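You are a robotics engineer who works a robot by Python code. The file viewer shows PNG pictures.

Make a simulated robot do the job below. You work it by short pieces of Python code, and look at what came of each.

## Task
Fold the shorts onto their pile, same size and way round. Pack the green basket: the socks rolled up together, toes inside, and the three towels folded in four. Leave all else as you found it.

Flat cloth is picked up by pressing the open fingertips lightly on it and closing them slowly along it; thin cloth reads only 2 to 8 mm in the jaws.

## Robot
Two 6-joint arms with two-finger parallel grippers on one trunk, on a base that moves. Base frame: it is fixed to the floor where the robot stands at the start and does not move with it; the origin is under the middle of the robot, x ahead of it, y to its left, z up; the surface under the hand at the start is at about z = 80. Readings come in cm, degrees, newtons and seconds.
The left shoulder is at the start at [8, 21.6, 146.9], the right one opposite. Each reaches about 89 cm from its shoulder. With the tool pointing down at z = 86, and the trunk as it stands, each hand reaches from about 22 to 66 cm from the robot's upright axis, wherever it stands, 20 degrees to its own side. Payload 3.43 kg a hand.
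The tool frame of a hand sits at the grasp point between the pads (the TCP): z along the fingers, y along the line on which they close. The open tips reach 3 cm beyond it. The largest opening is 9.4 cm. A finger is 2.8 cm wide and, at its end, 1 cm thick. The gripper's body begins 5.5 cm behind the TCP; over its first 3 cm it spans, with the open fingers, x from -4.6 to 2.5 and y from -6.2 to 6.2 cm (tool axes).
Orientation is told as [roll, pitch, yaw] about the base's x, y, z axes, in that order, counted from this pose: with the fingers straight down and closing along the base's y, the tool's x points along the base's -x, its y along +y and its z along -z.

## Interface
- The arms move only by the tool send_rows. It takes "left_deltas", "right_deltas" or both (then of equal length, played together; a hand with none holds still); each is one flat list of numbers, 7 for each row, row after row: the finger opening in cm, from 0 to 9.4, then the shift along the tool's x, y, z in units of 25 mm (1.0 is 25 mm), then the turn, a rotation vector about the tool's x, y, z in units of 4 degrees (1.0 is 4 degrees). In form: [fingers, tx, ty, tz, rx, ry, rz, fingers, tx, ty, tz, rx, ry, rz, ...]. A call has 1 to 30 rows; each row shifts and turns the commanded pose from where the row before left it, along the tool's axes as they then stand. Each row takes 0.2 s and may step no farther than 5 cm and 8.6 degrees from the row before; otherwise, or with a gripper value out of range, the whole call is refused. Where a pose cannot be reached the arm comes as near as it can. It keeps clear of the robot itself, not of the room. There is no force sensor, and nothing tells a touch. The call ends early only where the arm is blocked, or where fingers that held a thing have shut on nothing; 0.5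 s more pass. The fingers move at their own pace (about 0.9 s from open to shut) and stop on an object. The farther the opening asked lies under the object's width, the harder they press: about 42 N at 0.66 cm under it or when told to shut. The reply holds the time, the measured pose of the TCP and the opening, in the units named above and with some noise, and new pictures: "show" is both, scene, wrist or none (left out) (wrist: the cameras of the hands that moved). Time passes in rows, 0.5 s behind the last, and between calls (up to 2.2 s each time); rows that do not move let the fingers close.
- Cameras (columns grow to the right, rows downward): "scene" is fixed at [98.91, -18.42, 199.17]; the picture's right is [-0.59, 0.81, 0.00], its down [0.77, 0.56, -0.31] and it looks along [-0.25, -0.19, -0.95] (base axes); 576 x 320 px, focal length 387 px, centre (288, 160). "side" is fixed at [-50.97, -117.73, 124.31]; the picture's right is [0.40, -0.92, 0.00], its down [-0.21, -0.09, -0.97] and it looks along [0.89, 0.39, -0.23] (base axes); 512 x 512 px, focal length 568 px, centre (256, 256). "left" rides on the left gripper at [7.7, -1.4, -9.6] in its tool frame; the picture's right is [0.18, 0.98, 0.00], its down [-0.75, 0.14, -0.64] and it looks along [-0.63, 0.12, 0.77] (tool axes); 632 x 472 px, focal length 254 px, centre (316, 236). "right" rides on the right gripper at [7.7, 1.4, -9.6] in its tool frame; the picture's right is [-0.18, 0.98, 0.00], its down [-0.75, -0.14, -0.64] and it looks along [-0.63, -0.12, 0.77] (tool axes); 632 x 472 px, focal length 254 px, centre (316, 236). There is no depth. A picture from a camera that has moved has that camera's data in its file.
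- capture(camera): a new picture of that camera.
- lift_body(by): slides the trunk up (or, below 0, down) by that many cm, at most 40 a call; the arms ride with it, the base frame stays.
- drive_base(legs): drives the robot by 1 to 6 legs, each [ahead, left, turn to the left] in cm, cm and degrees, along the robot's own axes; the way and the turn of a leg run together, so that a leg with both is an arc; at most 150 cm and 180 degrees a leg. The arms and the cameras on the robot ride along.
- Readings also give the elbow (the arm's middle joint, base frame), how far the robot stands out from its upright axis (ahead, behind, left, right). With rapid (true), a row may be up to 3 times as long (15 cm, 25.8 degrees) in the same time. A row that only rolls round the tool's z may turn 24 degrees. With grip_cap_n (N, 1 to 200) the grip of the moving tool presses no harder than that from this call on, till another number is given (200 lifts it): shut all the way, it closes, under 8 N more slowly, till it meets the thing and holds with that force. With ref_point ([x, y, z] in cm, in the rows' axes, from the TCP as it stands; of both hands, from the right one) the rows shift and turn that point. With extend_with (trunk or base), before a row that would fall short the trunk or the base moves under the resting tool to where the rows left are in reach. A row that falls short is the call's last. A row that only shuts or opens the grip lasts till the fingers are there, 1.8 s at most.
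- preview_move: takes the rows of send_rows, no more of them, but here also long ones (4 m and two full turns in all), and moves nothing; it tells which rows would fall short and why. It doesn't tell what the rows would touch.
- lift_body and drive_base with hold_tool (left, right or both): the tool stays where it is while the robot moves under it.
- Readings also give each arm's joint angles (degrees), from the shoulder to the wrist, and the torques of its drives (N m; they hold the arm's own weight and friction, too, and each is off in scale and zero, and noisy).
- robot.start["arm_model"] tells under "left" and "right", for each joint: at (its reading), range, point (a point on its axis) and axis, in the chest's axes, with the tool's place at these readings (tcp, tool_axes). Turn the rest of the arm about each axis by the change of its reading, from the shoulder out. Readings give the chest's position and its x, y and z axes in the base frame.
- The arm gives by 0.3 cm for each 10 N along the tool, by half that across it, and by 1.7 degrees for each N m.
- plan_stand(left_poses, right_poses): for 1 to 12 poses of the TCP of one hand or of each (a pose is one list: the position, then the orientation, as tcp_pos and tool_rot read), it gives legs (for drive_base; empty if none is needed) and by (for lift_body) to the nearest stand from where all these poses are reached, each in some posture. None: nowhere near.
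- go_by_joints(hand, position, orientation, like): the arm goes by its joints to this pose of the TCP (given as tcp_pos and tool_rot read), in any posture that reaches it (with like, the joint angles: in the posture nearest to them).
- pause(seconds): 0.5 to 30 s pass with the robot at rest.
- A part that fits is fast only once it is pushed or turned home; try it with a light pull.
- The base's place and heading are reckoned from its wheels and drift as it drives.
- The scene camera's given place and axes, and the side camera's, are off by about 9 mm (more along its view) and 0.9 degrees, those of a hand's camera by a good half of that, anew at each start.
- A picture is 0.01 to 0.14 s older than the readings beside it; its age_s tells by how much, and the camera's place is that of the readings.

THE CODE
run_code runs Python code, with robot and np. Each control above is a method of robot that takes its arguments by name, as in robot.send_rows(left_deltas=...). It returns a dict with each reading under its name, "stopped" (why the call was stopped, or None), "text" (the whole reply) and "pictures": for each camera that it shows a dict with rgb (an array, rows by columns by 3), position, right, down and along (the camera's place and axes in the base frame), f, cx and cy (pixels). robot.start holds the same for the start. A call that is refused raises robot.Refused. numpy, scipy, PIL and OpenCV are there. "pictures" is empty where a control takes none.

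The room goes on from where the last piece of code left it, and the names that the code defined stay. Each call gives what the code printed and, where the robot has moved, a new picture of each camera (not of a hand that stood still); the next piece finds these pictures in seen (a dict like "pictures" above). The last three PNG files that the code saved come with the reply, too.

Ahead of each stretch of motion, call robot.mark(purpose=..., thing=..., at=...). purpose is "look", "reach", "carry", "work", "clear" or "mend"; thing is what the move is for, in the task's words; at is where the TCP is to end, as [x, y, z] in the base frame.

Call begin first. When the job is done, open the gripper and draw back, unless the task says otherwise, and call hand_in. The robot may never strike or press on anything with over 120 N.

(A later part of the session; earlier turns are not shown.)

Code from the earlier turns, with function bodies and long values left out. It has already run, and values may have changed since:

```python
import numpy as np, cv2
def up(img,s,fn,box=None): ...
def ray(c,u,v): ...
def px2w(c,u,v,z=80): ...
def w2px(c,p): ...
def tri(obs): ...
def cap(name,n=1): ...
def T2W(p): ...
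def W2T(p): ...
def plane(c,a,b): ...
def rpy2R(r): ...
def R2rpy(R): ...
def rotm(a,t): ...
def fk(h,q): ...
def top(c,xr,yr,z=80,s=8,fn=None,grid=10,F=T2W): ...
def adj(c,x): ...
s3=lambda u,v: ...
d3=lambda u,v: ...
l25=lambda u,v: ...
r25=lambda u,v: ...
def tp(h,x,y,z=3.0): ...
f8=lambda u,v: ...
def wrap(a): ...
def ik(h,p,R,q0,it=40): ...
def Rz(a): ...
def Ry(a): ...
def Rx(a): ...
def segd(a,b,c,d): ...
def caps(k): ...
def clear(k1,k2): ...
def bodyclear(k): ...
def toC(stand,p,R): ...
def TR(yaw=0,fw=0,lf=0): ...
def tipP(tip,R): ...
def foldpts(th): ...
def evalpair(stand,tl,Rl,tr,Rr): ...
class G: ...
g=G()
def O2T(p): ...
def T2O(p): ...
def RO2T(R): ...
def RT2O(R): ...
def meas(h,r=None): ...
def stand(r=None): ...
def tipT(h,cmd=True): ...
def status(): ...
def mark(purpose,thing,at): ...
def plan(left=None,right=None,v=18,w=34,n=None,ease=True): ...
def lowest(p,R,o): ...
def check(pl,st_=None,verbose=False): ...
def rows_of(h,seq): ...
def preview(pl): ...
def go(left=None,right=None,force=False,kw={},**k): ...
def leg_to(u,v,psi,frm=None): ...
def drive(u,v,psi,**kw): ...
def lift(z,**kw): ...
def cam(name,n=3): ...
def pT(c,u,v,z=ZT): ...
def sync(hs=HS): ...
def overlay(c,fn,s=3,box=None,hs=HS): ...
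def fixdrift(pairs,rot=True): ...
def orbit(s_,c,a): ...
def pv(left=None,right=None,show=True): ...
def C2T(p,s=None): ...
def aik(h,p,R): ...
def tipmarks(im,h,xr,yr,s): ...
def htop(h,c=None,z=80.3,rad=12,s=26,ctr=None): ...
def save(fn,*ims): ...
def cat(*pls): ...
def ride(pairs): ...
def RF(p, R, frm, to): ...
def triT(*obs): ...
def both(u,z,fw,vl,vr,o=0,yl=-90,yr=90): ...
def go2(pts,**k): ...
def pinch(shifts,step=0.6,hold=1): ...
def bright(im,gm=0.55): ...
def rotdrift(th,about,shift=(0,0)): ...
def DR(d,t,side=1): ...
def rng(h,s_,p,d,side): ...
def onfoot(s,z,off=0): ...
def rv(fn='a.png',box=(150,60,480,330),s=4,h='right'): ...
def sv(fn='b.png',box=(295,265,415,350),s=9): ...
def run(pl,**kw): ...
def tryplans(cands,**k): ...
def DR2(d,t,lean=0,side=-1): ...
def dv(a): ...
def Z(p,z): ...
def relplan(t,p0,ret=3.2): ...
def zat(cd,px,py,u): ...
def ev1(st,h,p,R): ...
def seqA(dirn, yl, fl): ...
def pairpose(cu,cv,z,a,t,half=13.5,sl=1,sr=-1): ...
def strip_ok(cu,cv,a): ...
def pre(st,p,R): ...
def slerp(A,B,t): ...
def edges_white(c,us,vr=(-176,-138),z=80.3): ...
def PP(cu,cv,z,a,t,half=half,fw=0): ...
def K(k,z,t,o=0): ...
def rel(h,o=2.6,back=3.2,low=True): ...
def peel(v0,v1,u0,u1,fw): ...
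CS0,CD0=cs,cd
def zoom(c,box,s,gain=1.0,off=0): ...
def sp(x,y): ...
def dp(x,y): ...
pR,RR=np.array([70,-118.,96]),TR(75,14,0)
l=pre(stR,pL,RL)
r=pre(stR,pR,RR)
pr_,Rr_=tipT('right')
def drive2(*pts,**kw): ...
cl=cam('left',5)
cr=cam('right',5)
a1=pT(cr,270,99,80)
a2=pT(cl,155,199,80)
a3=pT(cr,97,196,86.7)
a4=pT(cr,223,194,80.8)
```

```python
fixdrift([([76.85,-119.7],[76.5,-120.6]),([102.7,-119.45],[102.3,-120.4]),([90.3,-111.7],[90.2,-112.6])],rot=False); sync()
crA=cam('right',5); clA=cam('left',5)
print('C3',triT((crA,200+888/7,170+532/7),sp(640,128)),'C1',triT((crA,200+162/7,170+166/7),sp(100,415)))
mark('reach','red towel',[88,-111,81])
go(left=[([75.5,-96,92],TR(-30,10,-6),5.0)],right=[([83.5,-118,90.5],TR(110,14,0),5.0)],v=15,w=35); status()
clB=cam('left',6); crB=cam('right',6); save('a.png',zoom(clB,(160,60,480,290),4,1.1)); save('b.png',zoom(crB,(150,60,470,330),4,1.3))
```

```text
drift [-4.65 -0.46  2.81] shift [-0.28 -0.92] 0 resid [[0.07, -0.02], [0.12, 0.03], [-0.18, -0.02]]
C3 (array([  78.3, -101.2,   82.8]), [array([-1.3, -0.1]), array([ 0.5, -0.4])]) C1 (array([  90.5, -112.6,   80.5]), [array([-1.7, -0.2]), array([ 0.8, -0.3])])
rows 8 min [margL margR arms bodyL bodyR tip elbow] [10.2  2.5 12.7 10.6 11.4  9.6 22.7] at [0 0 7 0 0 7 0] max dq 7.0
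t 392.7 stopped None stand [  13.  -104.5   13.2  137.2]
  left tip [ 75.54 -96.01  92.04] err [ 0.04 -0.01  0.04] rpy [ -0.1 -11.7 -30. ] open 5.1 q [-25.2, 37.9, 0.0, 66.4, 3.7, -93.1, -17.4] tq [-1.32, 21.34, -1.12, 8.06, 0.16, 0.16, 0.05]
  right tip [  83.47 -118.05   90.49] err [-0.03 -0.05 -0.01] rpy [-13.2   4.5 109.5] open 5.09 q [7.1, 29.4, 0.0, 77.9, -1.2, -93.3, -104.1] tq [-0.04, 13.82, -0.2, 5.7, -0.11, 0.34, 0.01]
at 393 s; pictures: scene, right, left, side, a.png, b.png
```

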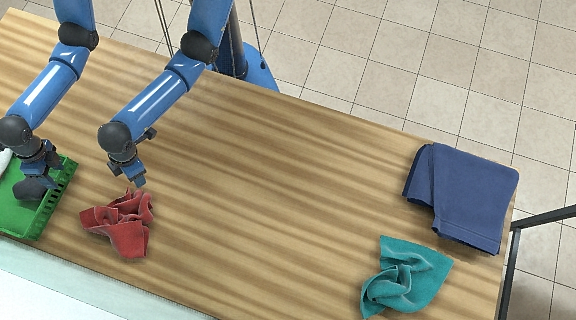

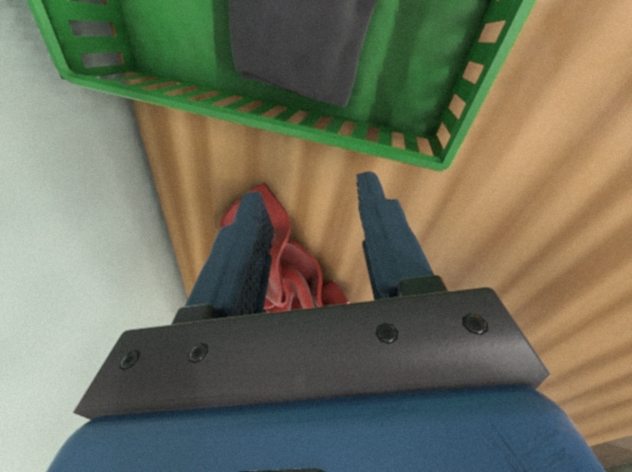

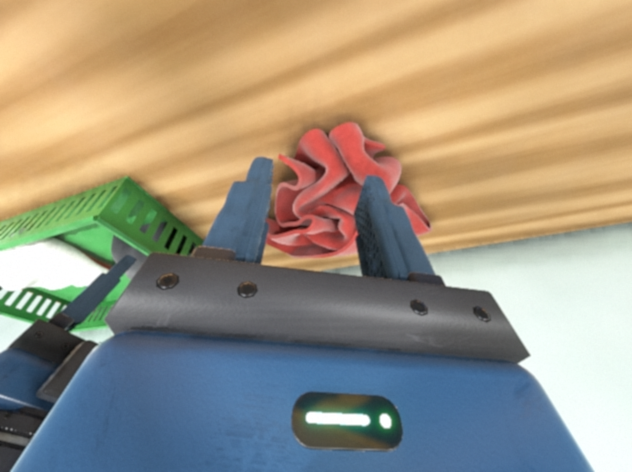

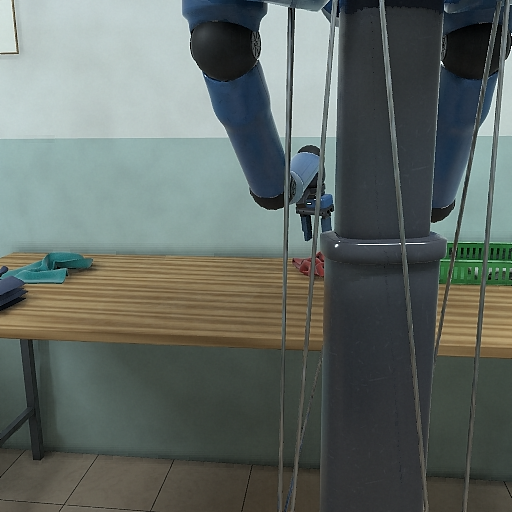

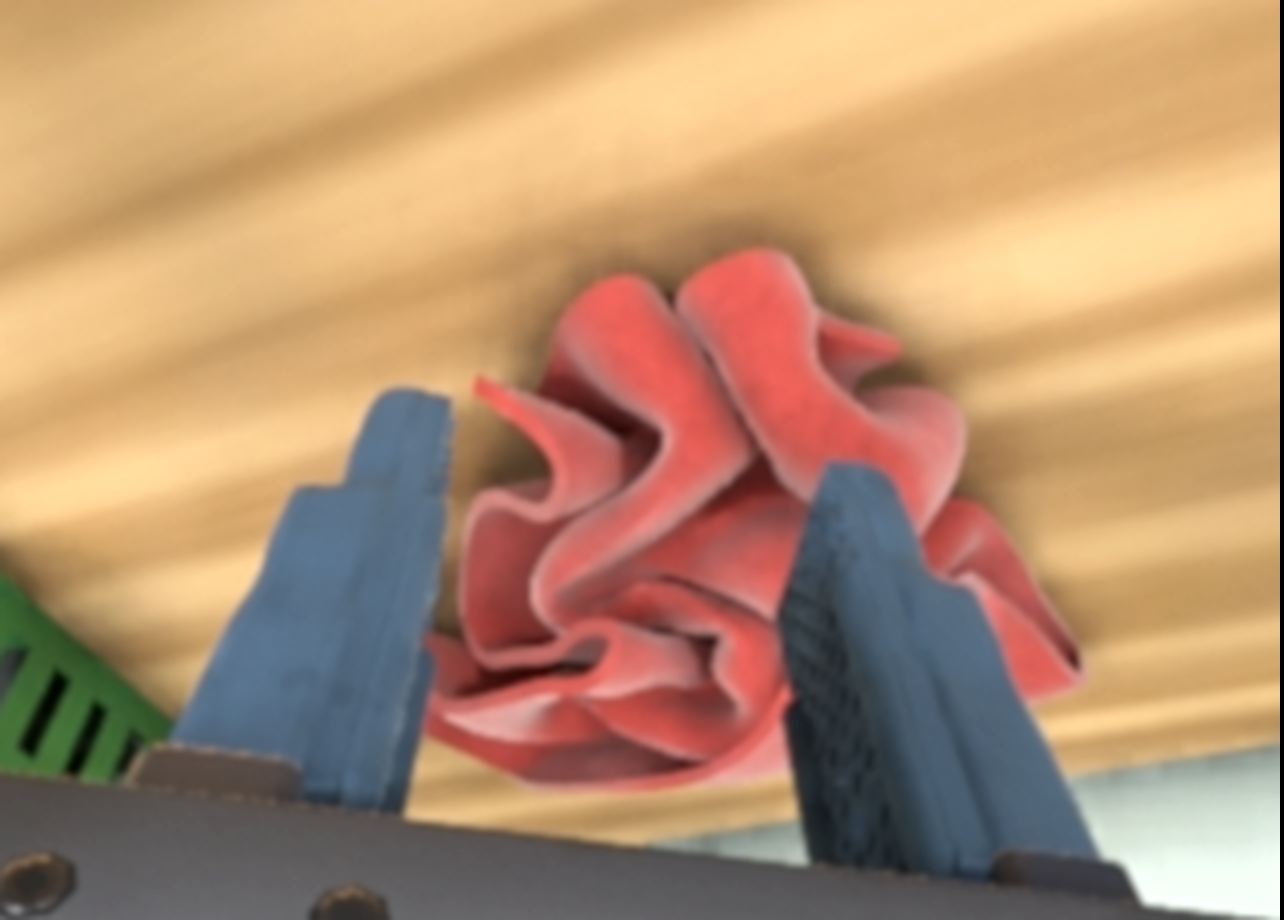

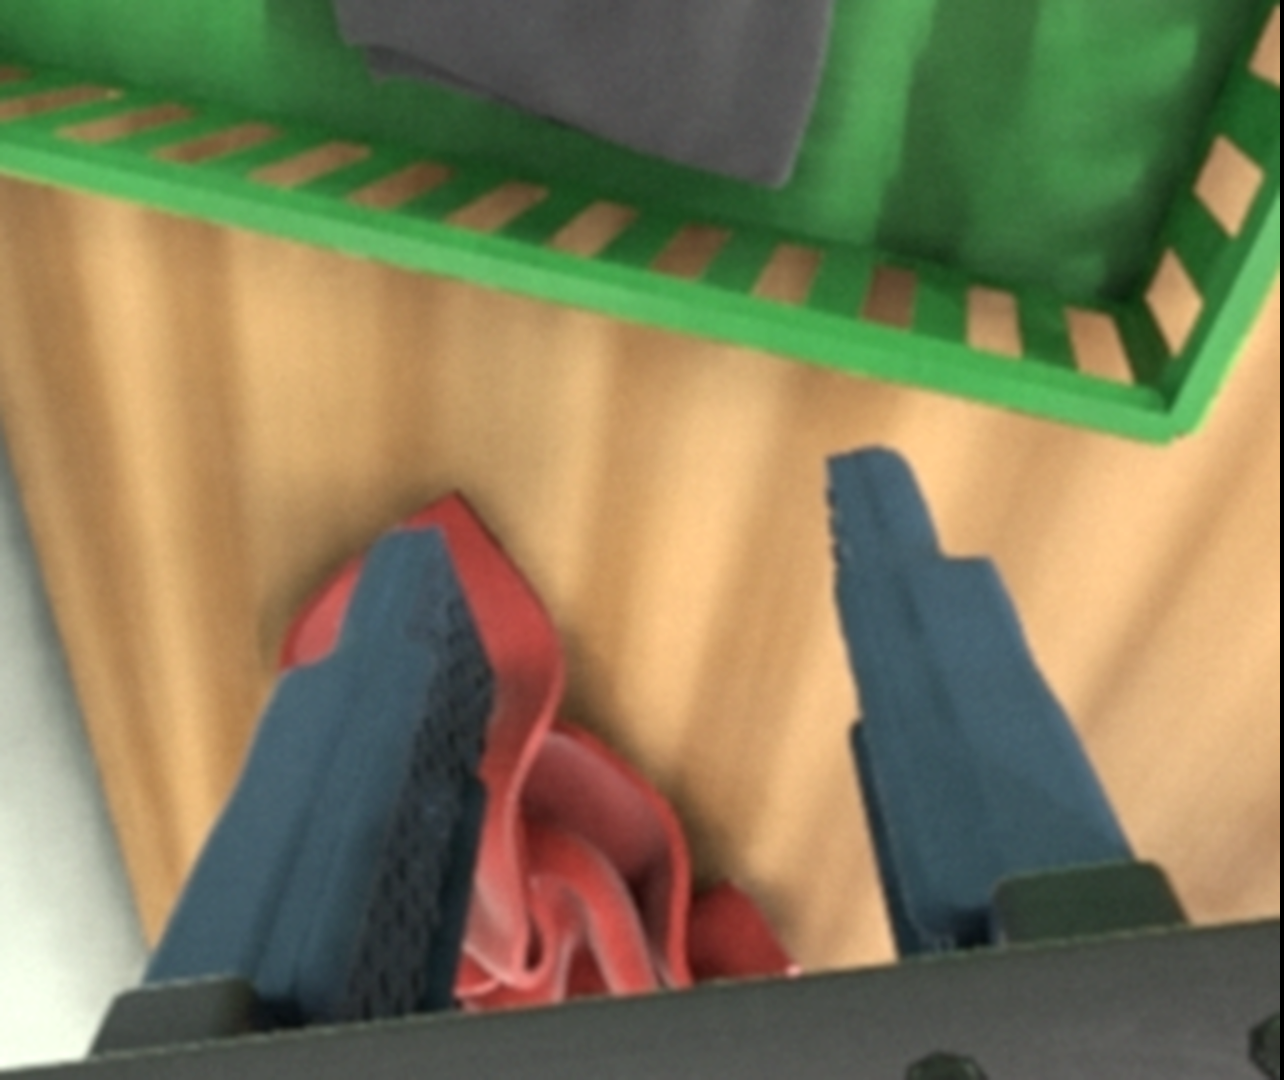

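```python
def ray(c,px,py):
    a=pT(c,px,py,80.); o=W2T(c['position']); d=a-o; return o,d/np.linalg.norm(d)
def dense(P,n=20):
    P=np.array(P,float); return np.concatenate([np.linspace(P[i],P[i+1],n,endpoint=False) for i in range(len(P)-1)]+[P[-1:]])
def curve3(c1,P1,c2,P2):
    Q=dense(P2); R2=[ray(c2,*q) for q in Q]
    for p in P1:
        o,d=ray(c1,*p); res=[]
        for (o2,d2) in R2:
            n=np.cross(d,d2); t=np.linalg.solve(np.array([d,-d2,n]).T,o2-o); res.append((abs(t[2])*np.linalg.norm(n),o+t[0]*d))
        e=np.array([r[0] for r in res]); idx=[i for i in range(len(e)) if e[i]<0.35 and e[i]<=e[max(0,i-3):i+4].min()] or [e.argmin()]
        print(np.round(p,1),[(round(i/20,1),res[i][1].round(1).tolist(),round(e[i],2)) for i in idx])
PA=[(200+x/7,170+y/7) for x,y in [(888,532),(865,590),(835,630),(795,640),(750,615),(720,560),(700,490),(670,435),(640,410)]]
PB=[(160+x/4,60+y/4) for x,y in [(482,382),(500,402),(530,425),(555,460),(555,495),(535,518),(505,505),(480,505),(465,560)]]
curve3(crA,PA,clB,PB)
print('short edge end',[pT(crA,200+790/7,170+465/7,z).round(1) for z in (80.2,81)])
print('C1',triT((crA,200+162/7,170+166/7),(crB,150+456/4,60+490/4)),triT(sp(100,415),(crB,150+456/4,60+490/4)))
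PA=[(200+x/7,170+y/7) for x,y in [(162,166),(250,205),(355,260)]]
PB=[(150+x/4,60+y/4) for x,y in [(456,490),(510,560),(550,620),(563,680),(545,735)]]
curve3(crA,PA,crB,PB)
a=top(CS0,(72,102),(-118,-84),z=81,s=30,grid=2); save('a.png',bright(a))
```

```text
Traceback (most recent call last):
  File "code142", line 2, in ray
    a=pT(c,px,py,80.); o=W2T(c['position']); d=a-o; return o,d/np.linalg.norm(d)
  File "code13", line 122, in pT
    def pT(c,u,v,z=ZT): return W2T(px2w(c,u,v,z))
                                   ~~~~^^^^^^^^^
  File "code2", line 6, in px2w
    d=ray(c,u,v); p=np.array(c['position']); return p+d*(z-p[2])/d[2]
  File "code142", line 2, in ray
    a=pT(c,px,py,80.); o=W2T(c['position']); d=a-o; return o,d/np.linalg.norm(d)
RecursionError: maximum recursion depth exceeded
at 393 s; pictures: none, as the robot has not moved
```

```python
import linecache
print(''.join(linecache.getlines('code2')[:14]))
def ray(c,u,v):
    d=np.array(c['along'])+np.array(c['right'])*(u-c['cx'])/c['f']+np.array(c['down'])*(v-c['cy'])/c['f']; return d/np.linalg.norm(d)
print(pT(crA,270,99,80), w2px(crA,T2W(pT(crA,270,99,80))))
def rayT(c,px,py):
    a=pT(c,px,py,80.); o=W2T(c['position']); d=a-o; return o,d/np.linalg.norm(d)
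def curve3(c1,P1,c2,P2):
    Q=dense(P2); R2=[rayT(c2,*q) for q in Q]
    for p in P1:
        o,d=rayT(c1,*p); res=[]
        for (o2,d2) in R2:
            n=np.cross(d,d2); t=np.linalg.solve(np.array([d,-d2,n]).T,o2-o); res.append((abs(t[2])*np.linalg.norm(n),o+t[0]*d))
        e=np.array([r[0] for r in res]); idx=[i for i in range(len(e)) if e[i]<0.35 and e[i]<=e[max(0,i-3):i+4].min()] or [e.argmin()]
        print(np.round(p,1),[(round(i/20,1),res[i][1].round(1).tolist(),float(round(e[i],2))) for i in idx])
PA=[(200+x/7,170+y/7) for x,y in [(888,532),(865,590),(835,630),(795,640),(750,615),(720,560),(700,490),(670,435),(640,410)]]
PB=[(160+x/4,60+y/4) for x,y in [(482,382),(500,402),(530,425),(555,460),(555,495),(535,518),(505,505),(480,505),(465,560)]]
curve3(crA,PA,clB,PB)
print('short edge end',[pT(crA,200+790/7,170+465/7,z).round(1) for z in (80.2,81)])
print('C1',triT((crA,200+162/7,170+166/7),(crB,150+456/4,60+490/4)),triT(sp(100,415),(crB,150+456/4,60+490/4)))
PA=[(200+x/7,170+y/7) for x,y in [(162,166),(250,205),(355,260)]]
PB=[(150+x/4,60+y/4) for x,y in [(456,490),(510,560),(550,620),(563,680),(545,735)]]
curve3(crA,PA,crB,PB)
a=top(CS0,(72,102),(-118,-84),z=81,s=30,grid=2); save('a.png',bright(a))
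```

```text
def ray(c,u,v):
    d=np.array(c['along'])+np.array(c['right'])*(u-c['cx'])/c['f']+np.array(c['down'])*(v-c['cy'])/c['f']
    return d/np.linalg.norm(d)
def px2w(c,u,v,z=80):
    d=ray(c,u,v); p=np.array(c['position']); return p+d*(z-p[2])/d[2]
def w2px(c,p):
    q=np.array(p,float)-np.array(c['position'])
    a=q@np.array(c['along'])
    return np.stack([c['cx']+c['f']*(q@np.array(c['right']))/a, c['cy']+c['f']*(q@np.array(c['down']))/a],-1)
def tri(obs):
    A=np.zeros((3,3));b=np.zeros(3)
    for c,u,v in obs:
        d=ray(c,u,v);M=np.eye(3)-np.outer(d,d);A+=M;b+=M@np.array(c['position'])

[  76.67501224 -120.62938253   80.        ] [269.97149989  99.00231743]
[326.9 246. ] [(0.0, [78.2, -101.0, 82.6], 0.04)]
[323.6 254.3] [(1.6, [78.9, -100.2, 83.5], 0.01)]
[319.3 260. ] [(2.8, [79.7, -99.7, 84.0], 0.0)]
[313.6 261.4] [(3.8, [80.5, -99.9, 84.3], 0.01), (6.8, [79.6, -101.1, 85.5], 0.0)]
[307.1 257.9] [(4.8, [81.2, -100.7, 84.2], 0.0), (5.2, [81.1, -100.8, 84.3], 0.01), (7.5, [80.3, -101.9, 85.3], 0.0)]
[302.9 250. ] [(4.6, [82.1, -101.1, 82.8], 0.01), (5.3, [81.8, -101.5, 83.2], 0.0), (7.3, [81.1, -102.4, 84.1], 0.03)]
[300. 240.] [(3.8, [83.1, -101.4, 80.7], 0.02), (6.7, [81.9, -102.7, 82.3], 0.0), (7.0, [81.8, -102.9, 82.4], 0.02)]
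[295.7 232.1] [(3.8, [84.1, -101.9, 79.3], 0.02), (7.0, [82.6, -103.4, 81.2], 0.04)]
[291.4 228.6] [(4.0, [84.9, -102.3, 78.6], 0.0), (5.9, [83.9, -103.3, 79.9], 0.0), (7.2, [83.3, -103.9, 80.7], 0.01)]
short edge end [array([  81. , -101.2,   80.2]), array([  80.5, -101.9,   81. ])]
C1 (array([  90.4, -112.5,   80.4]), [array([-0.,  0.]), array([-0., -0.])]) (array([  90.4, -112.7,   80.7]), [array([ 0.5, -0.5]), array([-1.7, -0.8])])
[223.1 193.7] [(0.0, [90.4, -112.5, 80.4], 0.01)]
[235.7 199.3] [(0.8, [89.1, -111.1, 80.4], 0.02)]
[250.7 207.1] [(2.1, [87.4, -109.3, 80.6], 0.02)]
at 393 s; pictures: a.png
```

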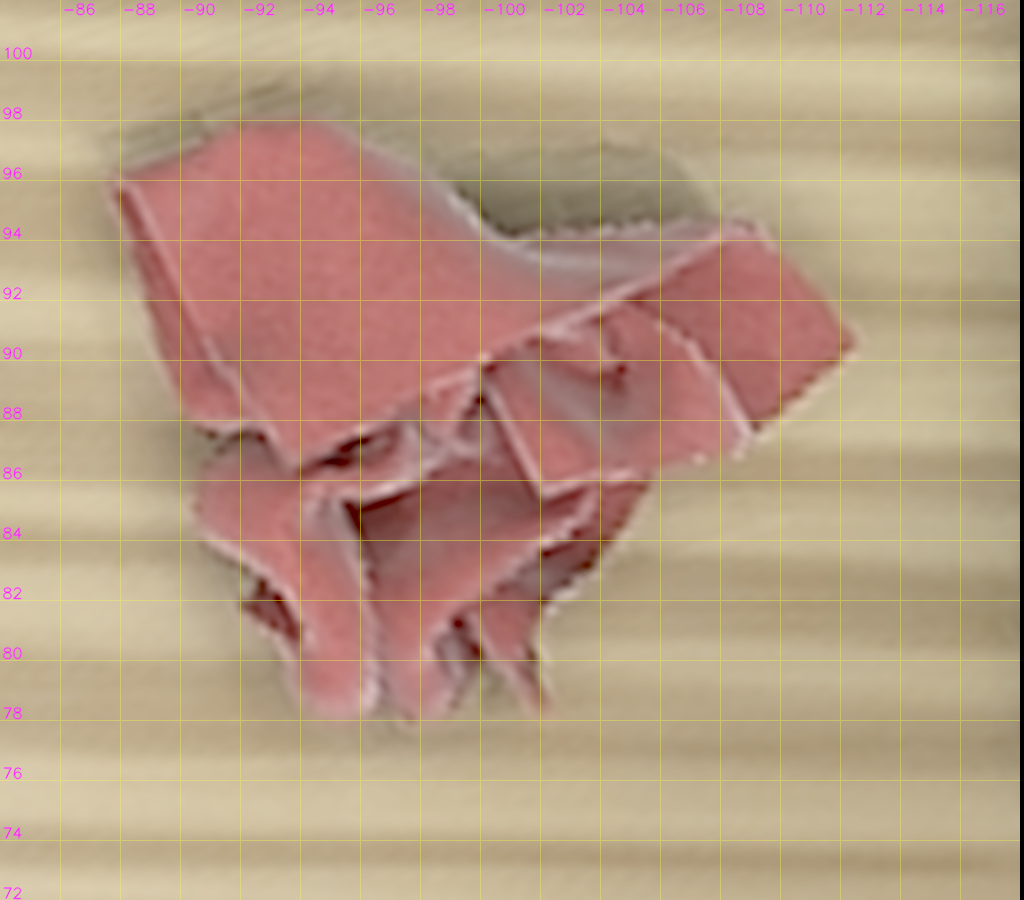

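```python
def tool(zdir,xhint):
    z=np.array(zdir,float); z/=np.linalg.norm(z); x=np.array(xhint,float); x=x-z*(x@z); x/=np.linalg.norm(x); return np.array([x,np.cross(z,x),z]).T
print(np.round(tool([0,0,-1],[-1,0,0])-TR(0),3).any())
RL3=tool([0.42,0.02,-0.9],[-0.85,-0.33,-0.42]); print(RL3.round(2))
RR1=DR2(43,6,0); g3=np.array([79.5,-100.9,81.7]); g1=np.array([90.2,-110.65,80.05])
s0=list(stand())
for zc in (124,126,128):
    st=s0[:3]+[zc]; e=evalpair(st,g3,RL3,g1,RR1); print(zc,np.round(e[:4],1),np.round(e[4]),np.round(e[5]))
e=evalpair(s0,g3+[0,0,18],RL3,g1+[0,0,18],RR1); print(np.round(e[:4],1))
```

```text
False
[[-0.85 -0.31  0.42]
 [-0.33  0.94  0.02]
 [-0.41 -0.12 -0.91]]
124 [23.7  6.9  4.3 14.4] [-33.  39.   0.  67. -10. -82.  39.] [   3.   55.    0.   36.    3.  -86. -123.]
126 [23.7  3.7  4.6 14.3] [-33.  38.   0.  64. -10. -79.  39.] [   3.   57.    0.   29.    3.  -81. -123.]
128 [23.7  0.3  5.3 14.2] [-33.  38.   0.  61. -10. -76.  40.] [   3.   61.    0.   17.    3.  -73. -124.]
[23.7 13.5  4.1 15.1]
at 393 s; pictures: none, as the robot has not moved
```

```python
mark('reach','red towel',g3)
go(left=[(g3+[-1.6,0,17.6],RL3,3.0)],right=[(g1+[0,0,17.6],RR1,3.2)],v=14,w=35)
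lift(124)
clC=cam('left',6); crC=cam('right',6)
def marks(c,pts,box,s,gain=1.2):
    im=zoom(c,box,s,gain).copy()
    for p in pts:
        x,y=w2px(c,T2W(np.array(p,float))); cv2.circle(im,(int((x-box[0])*s),int((y-box[1])*s)),4,(255,255,0),-1)
    return im
def pads(p,R,o): return [p+sx*1.4*R[:,0]+sy*o/2*R[:,1] for sx in (-1,1) for sy in (-1,1)]
save('a.png',marks(clC,[[78.2,-101,82.6]]+pads(g3,RL3,3.0),(200,80,440,280),5,1.1)); save('b.png',marks(crC,[[90.4,-112.5,80.4]]+pads(g1+[0,0,.3],RR1,3.2),(190,60,430,280),5,1.3))
```

```text
rows 10 min [margL margR arms bodyL bodyR tip elbow] [22.1 13.   4.4 14.  19.3  9.9 27.8] at [0 9 9 9 0 0 0] max dq 7.0
t 397.4 stopped None stand [  12.9 -104.5   13.2  124. ]
  left tip [  77.91 -100.92   86.19] err [0. 0. 0.] rpy [ -7.6 -23.9  21.1] open 2.9 q [-33.9, 38.2, 0.0, 76.1, -9.7, -91.2, 38.0] tq [-0.86, 20.9, -1.06, 7.28, -0.14, 0.54, 0.17]
  right tip [  90.15 -110.73   84.52] err [0. 0. 0.] rpy [ -5.9   0.  132.8] open 3.29 q [2.9, 55.0, 0.0, 44.6, 3.2, -94.6, -122.2] tq [0.23, 17.1, -0.22, 5.41, 0.03, 0.29, -0.04]
at 397 s; pictures: scene, right, left, side, a.png, b.png
```

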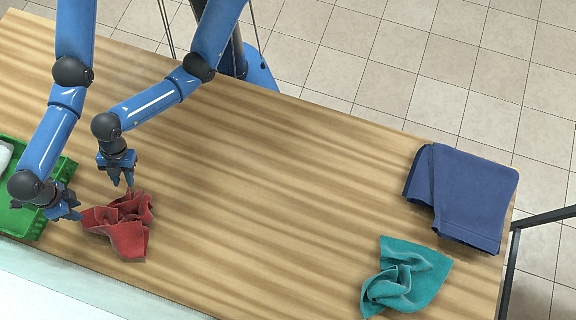

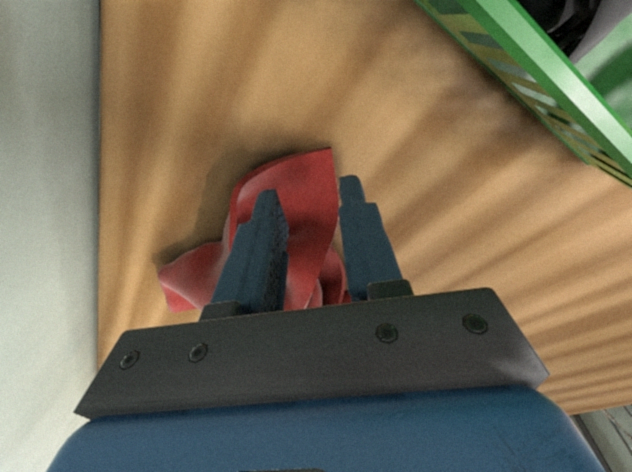

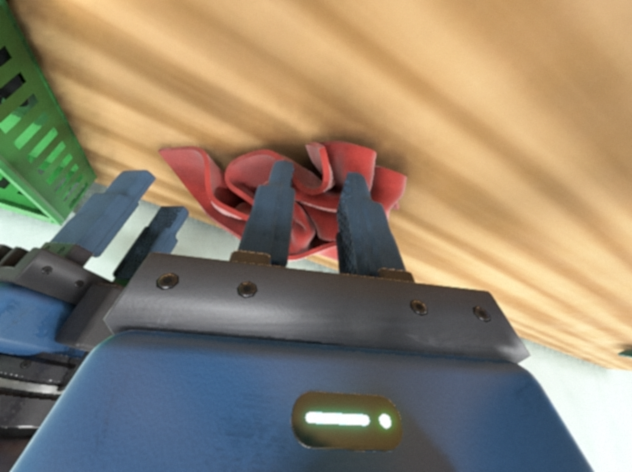

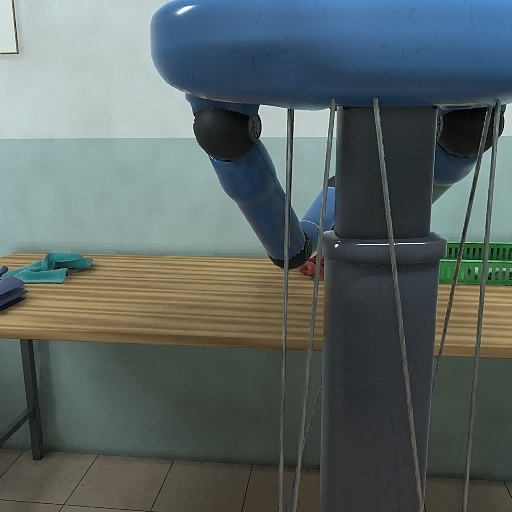

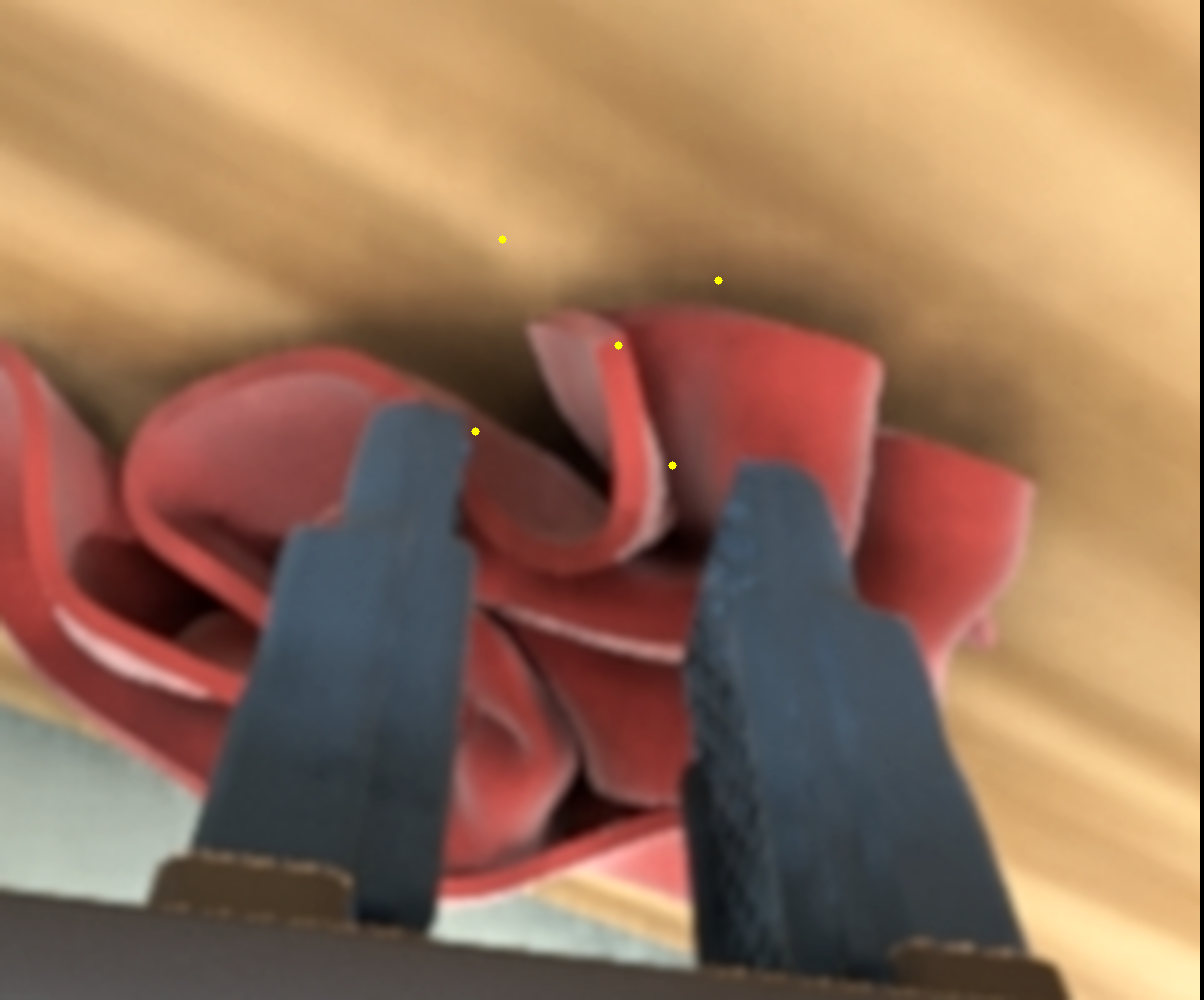

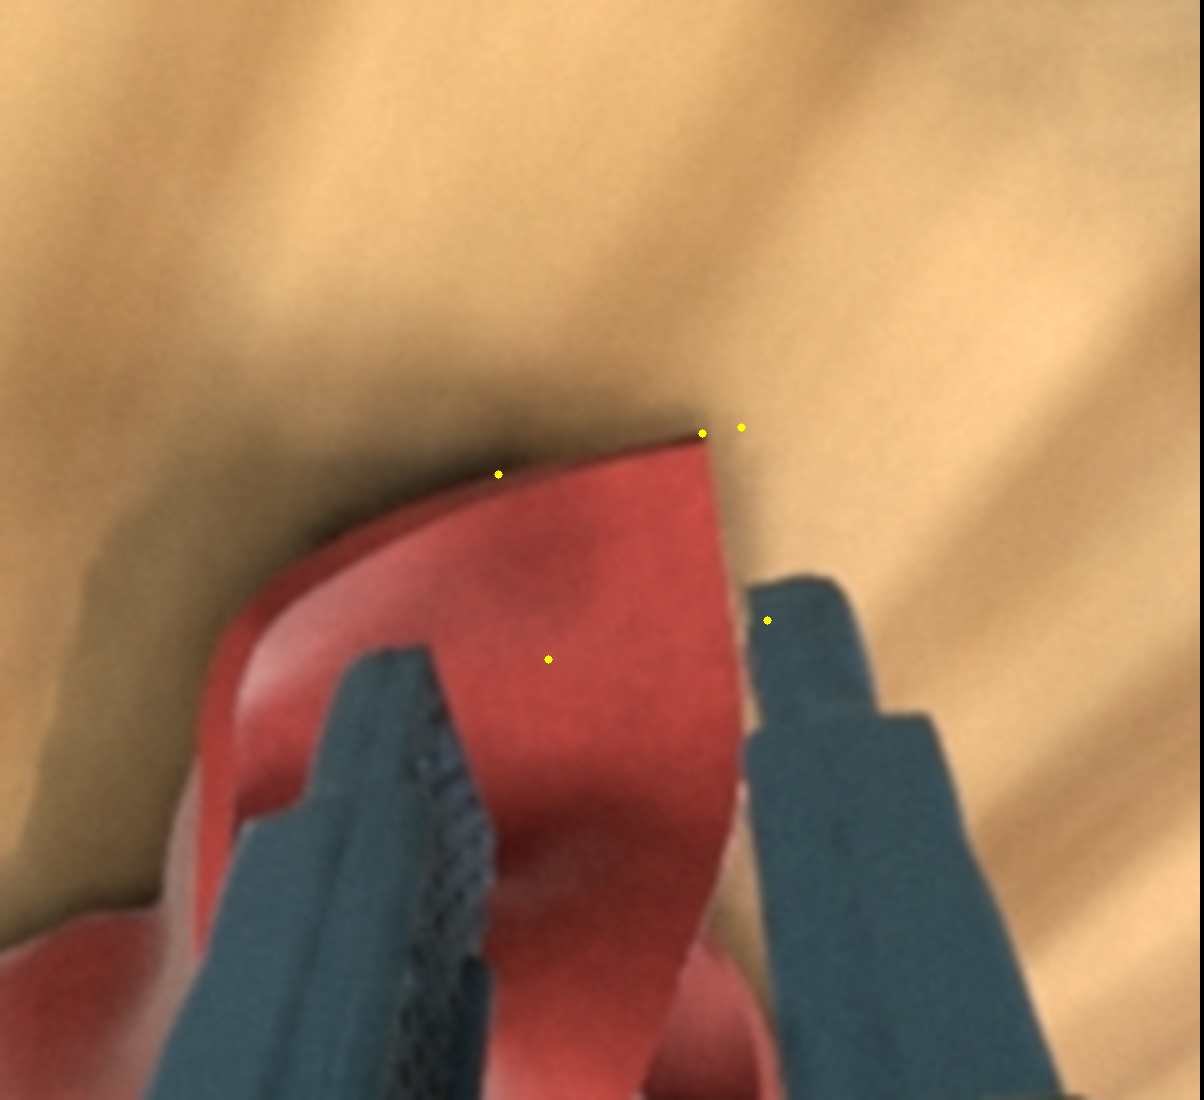

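```python
g3=np.array([79.45,-100.7,81.75]); g1=np.array([90.25,-110.6,80.05])
go(left=[(g3-2.4*RL3[:,2],RL3,3.2),(g3,RL3,3.2)],right=[(g1+[0,0,2],RR1,3.2),(g1,RR1,3.2)],v=6); status()
mark('reach','red towel',g3)
d43=np.array([np.cos(np.radians(43)),np.sin(np.radians(43)),0])
run(pinch({'left':[0.3,0.3,0.3],'right':1.2*d43},step=0.65)); status()
clD=cam('left',6); crD=cam('right',6)
save('a.png',zoom(clD,(200,80,440,280),4,1.1),zoom(crD,(190,80,430,280),4,1.3))
```

```text
rows 7 min [margL margR arms bodyL bodyR tip elbow] [23.2  6.5  4.4 14.  28.7 -0.2 17.6] at [0 6 0 1 0 6 2] max dq 2.0
t 400.0 stopped None stand [  12.9 -104.5   13.2  124. ]
  left tip [  79.49 -100.7    81.63] err [ 0.04  0.   -0.12] rpy [ -7.6 -23.9  21.1] open 3.2 q [-33.1, 38.8, 0.0, 66.4, -9.5, -82.1, 38.8] tq [-1.12, 21.75, -1.12, 7.97, -0.2, 0.51, 0.19]
  right tip [  90.28 -110.55   80.31] err [0.03 0.05 0.26] rpy [ -5.9   0.  133.3] open 3.29 q [2.8, 56.2, 0.0, 34.5, 3.2, -85.8, -123.1] tq [0.4, 15.02, -0.15, 4.16, -0.08, 0.49, -0.07]
t 401.6 stopped None stand [  12.9 -104.5   13.2  124. ]
  left tip [  79.76 -100.4    81.96] err [ 0.01  0.   -0.08] rpy [ -7.7 -24.   21.1] open 0.36 q [-32.7, 39.2, 0.0, 66.4, -9.4, -82.3, 38.4] tq [-2.01, 21.79, -0.91, 8.32, -0.1, 0.37, 0.11]
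  right tip [  91.16 -109.81   80.3 ] err [ 0.03 -0.03  0.26] rpy [ -6.1   0.2 133.4] open 0.42 q [2.3, 61.0, 0.0, 24.8, 3.1, -80.6, -122.9] tq [-0.16, 15.32, -0.24, 4.53, 0.04, 0.39, 0.0]
at 402 s; pictures: scene, right, left, side, a.png
```

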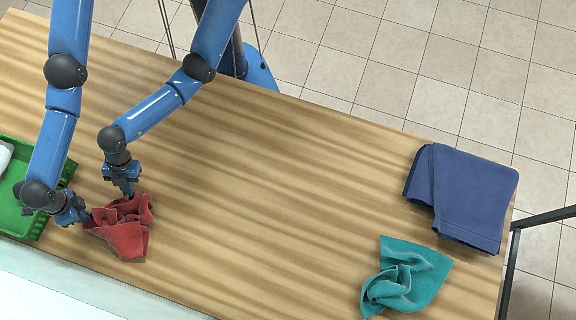

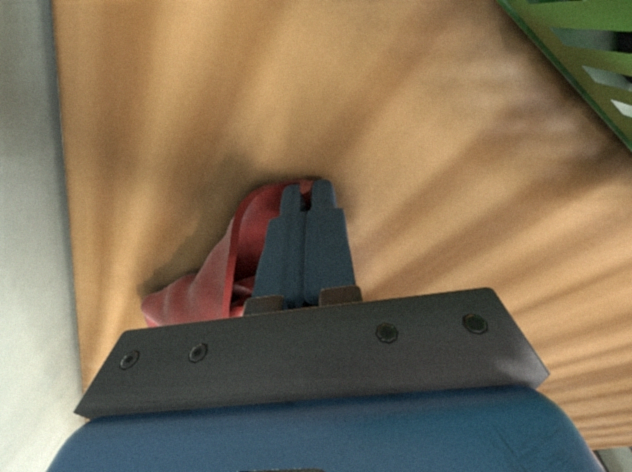

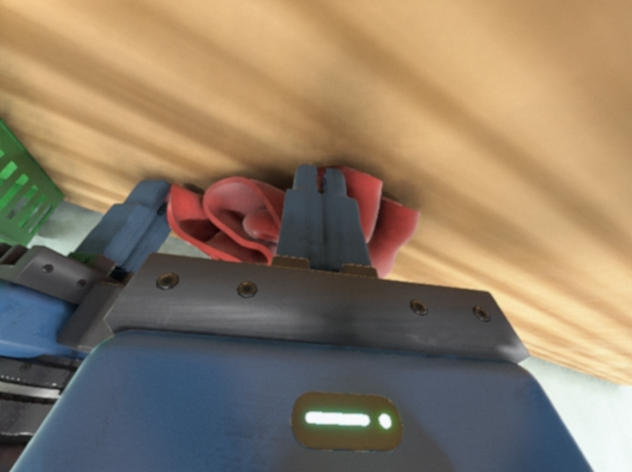

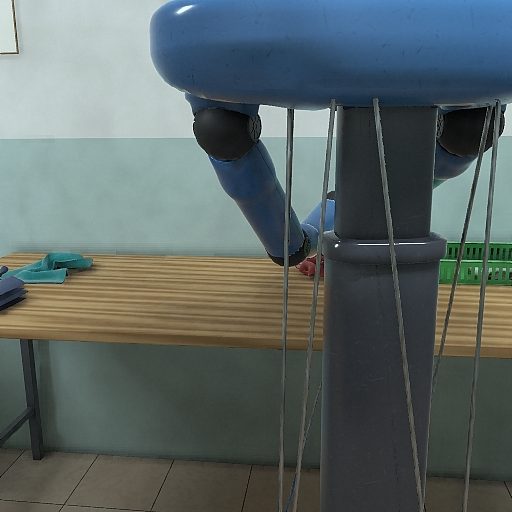

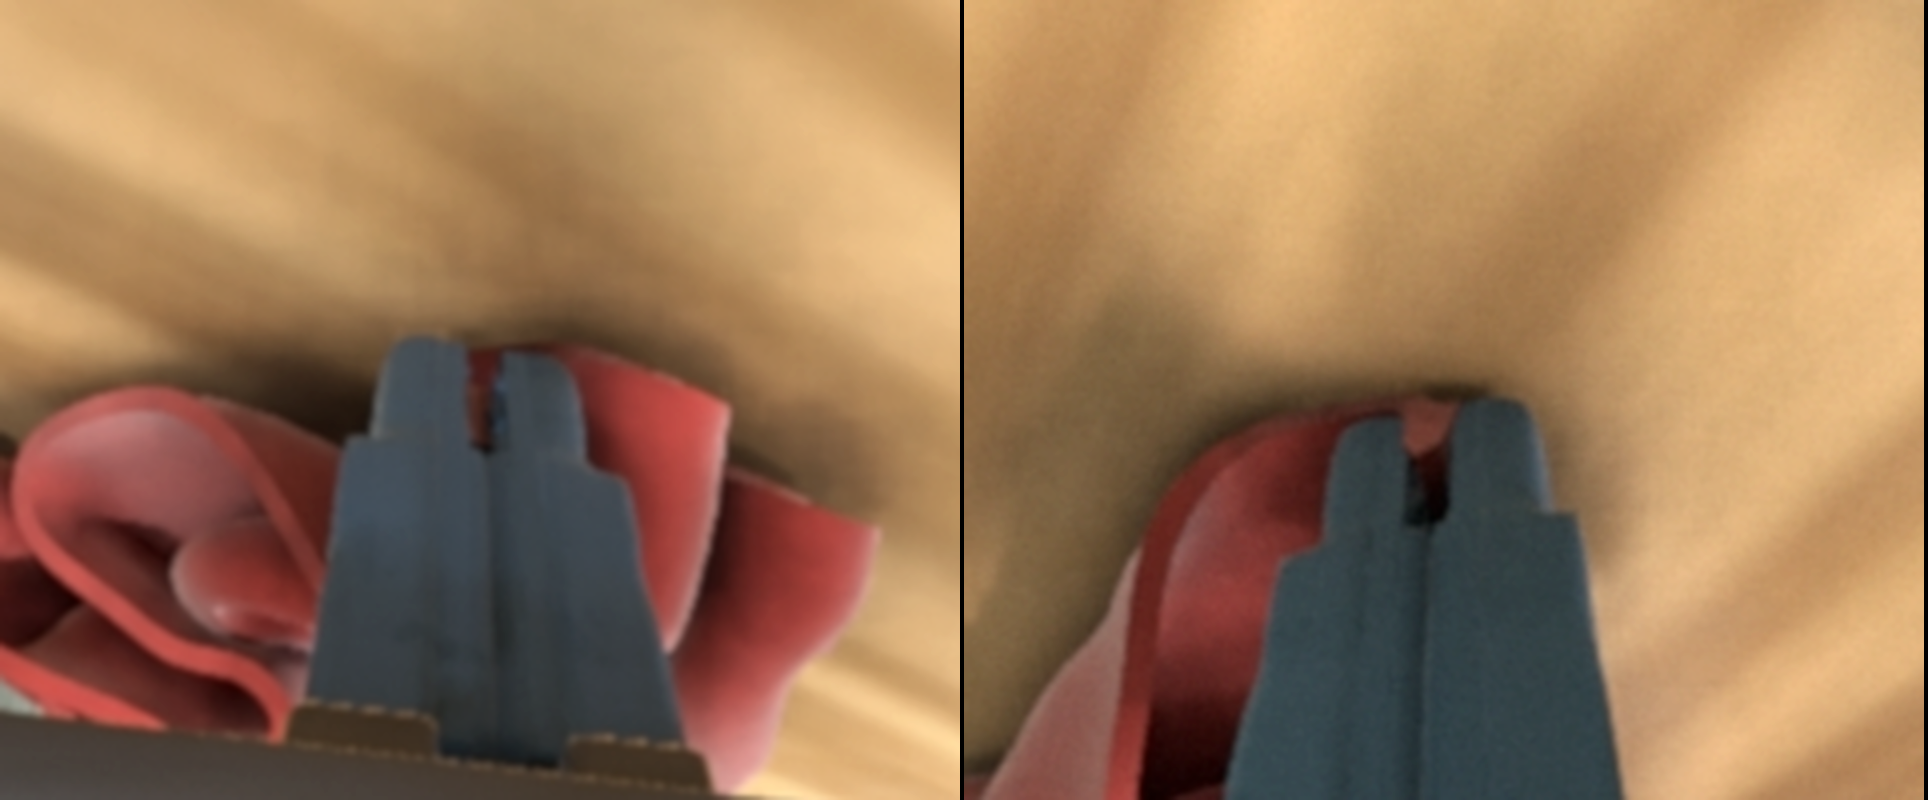

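```python
def HP(f,z,t,half,c=0,ll=-8,lr=0,o=0,st=None):
    s=st or stand(); a=s[2]; F=np.array([np.cos(np.radians(a)),np.sin(np.radians(a)),0]); L=np.array([-F[1],F[0],0]); P=np.array([s[0],s[1],0])+f*F+c*L+[0,0,z]
    return (P+half*L,DR2(a,t,ll,1),o),(P-half*L,DR2(a,t,lr,-1),o)
st=list(stand()); st[3]=143
for f,z,t in ((56,109,22),(54,106,20),(49,103,22),(43,99,22),(37,94.5,20),(35,92,15),(40,91,4),(46,88,-10),(50,83,-22),(52,86,-20)):
    a,b=HP(f,z,t,18.5,st=st); e=evalpair(st,a[0],a[1],b[0],b[1]); print(f,z,t,np.round(e[:4],1),np.round(e[4]),np.round(e[5]))
mark('work','red towel',HP(56,109,22,18.3)[1][0])
lift(143)
```

```text
56 109 22 [-0.4 -0.5 24.  12.3] [  -9.   19.    0.  118.  -12. -115.  -90.] [  -4.   19.    0.  119.   -2. -115.  -87.]
54 106 20 [ 1.2  1.3 23.9 10.7] [  -9.   15.    0.  118.  -12. -114.  -89.] [  -5.   14.    0.  119.   -2. -114.  -86.]
49 103 22 [ 6.2  6.6 24.   6.8] [ -11.    4.    0.  126.  -12. -109.  -87.] [  -5.    3.    0.  127.   -2. -108.  -86.]
43 99 22 [12.9 14.  24.   3.3] [ -13.   -9.    0.  131.  -12. -102.  -83.] [  -7.   -9.    0.  132.   -3. -101.  -84.]
37 94.5 20 [14.7 13.5 23.9  1.5] [-16. -20.   0. 132. -13. -95. -78.] [ -8. -21.   0. 133.  -3. -93. -82.]
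35 92 15 [17.5 16.4 23.8  1.4] [-17. -21.   0. 129. -12. -96. -77.] [ -8. -22.   0. 131.  -2. -94. -82.]
40 91 4 [ 7.1  8.1 23.7  4. ] [ -12.   -6.    0.  116.   -9. -108.  -82.] [  -6.   -7.    0.  117.   -0. -107.  -84.]
46 88 -10 [ 2.5  2.9 23.8  9.5] [  -8.   11.    0.   90.   -7. -112.  -83.] [  -4.   11.    0.   91.    1. -112.  -86.]
50 83 -22 [10.4 10.4 24.  16.2] [  -7.   28.    0.   54.   -5. -105.  -82.] [  -3.   27.    0.   55.    1. -105.  -86.]
52 86 -20 [ 7.1  7.1 23.9 16.7] [  -7.   29.    0.   58.   -5. -108.  -83.] [  -3.   29.    0.   59.    1. -108.  -86.]
t 404.5 stopped None stand [  13.  -104.5   13.2  143. ]
  left tip [  79.88 -100.4   100.77] err [0. 0. 0.] rpy [ -7.6 -24.   21.1] open 0.36 q [-32.7, 39.2, 0.0, 66.2, -9.4, -82.0, 38.5] tq [-0.77, 22.5, -1.07, 8.16, -0.13, 0.39, 0.1]
  right tip [  91.13 -109.79   98.91] err [0. 0. 0.] rpy [-5.900e+00  1.000e-01  1.333e+02] open 0.41 q [2.3, 60.8, 0.0, 24.6, 3.1, -80.3, -122.8] tq [0.22, 18.41, -0.19, 5.7, 0.03, 0.01, 0.02]
at 405 s; pictures: scene, right, left, side
```

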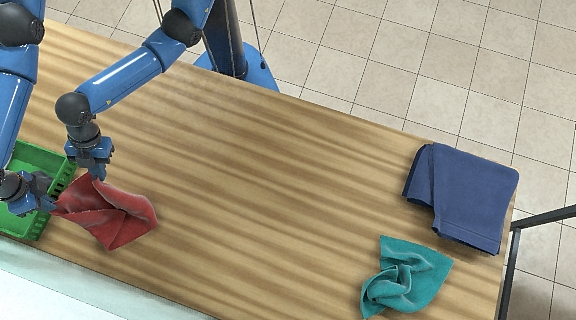

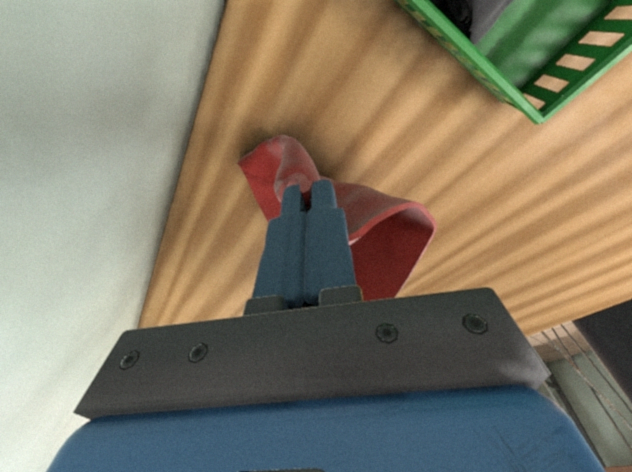

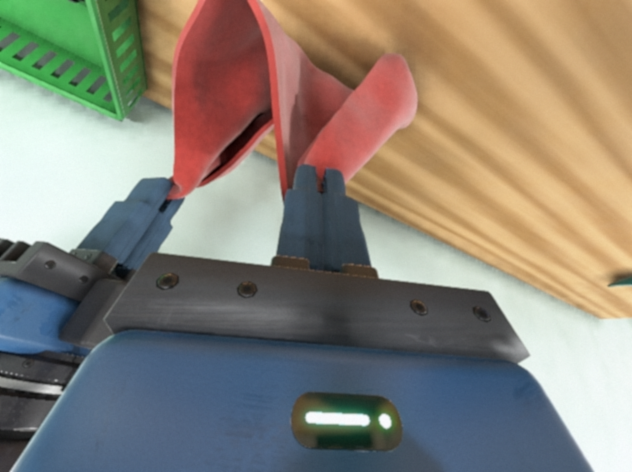

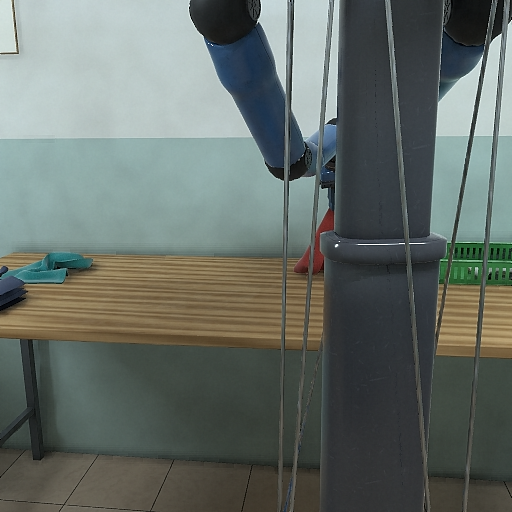

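```python
status()
```

```text
t 404.5 stopped None stand [  13.  -104.5   13.2  143. ]
  left tip [  79.88 -100.4   100.77] err [0. 0. 0.] rpy [ -7.6 -24.   21.1] open 0.36 q [-32.7, 39.2, 0.0, 66.2, -9.4, -82.0, 38.5] tq [-0.77, 22.5, -1.07, 8.16, -0.13, 0.39, 0.1]
  right tip [  91.13 -109.79   98.91] err [0. 0. 0.] rpy [-5.900e+00  1.000e-01  1.333e+02] open 0.41 q [2.3, 60.8, 0.0, 24.6, 3.1, -80.3, -122.8] tq [0.22, 18.41, -0.19, 5.7, 0.03, 0.01, 0.02]
at 405 s; pictures: none, as the robot has not moved
```

```python
cs=cam('scene',3); cd=cam('side',3)
```

```text
at 407 s; pictures: none, as the robot has not moved
```

```python
save('a.png',zoom(cs,(0,0,576,320),2.4))
save('b.png',zoom(cd,(0,60,512,460),2.4))
print(cs['position'],cd['position'])
```

```text
[ 98.75770836 -18.35409483 198.80682633] [ -50.51535223 -118.14016934  124.58421032]
at 407 s; pictures: a.png, b.png
```

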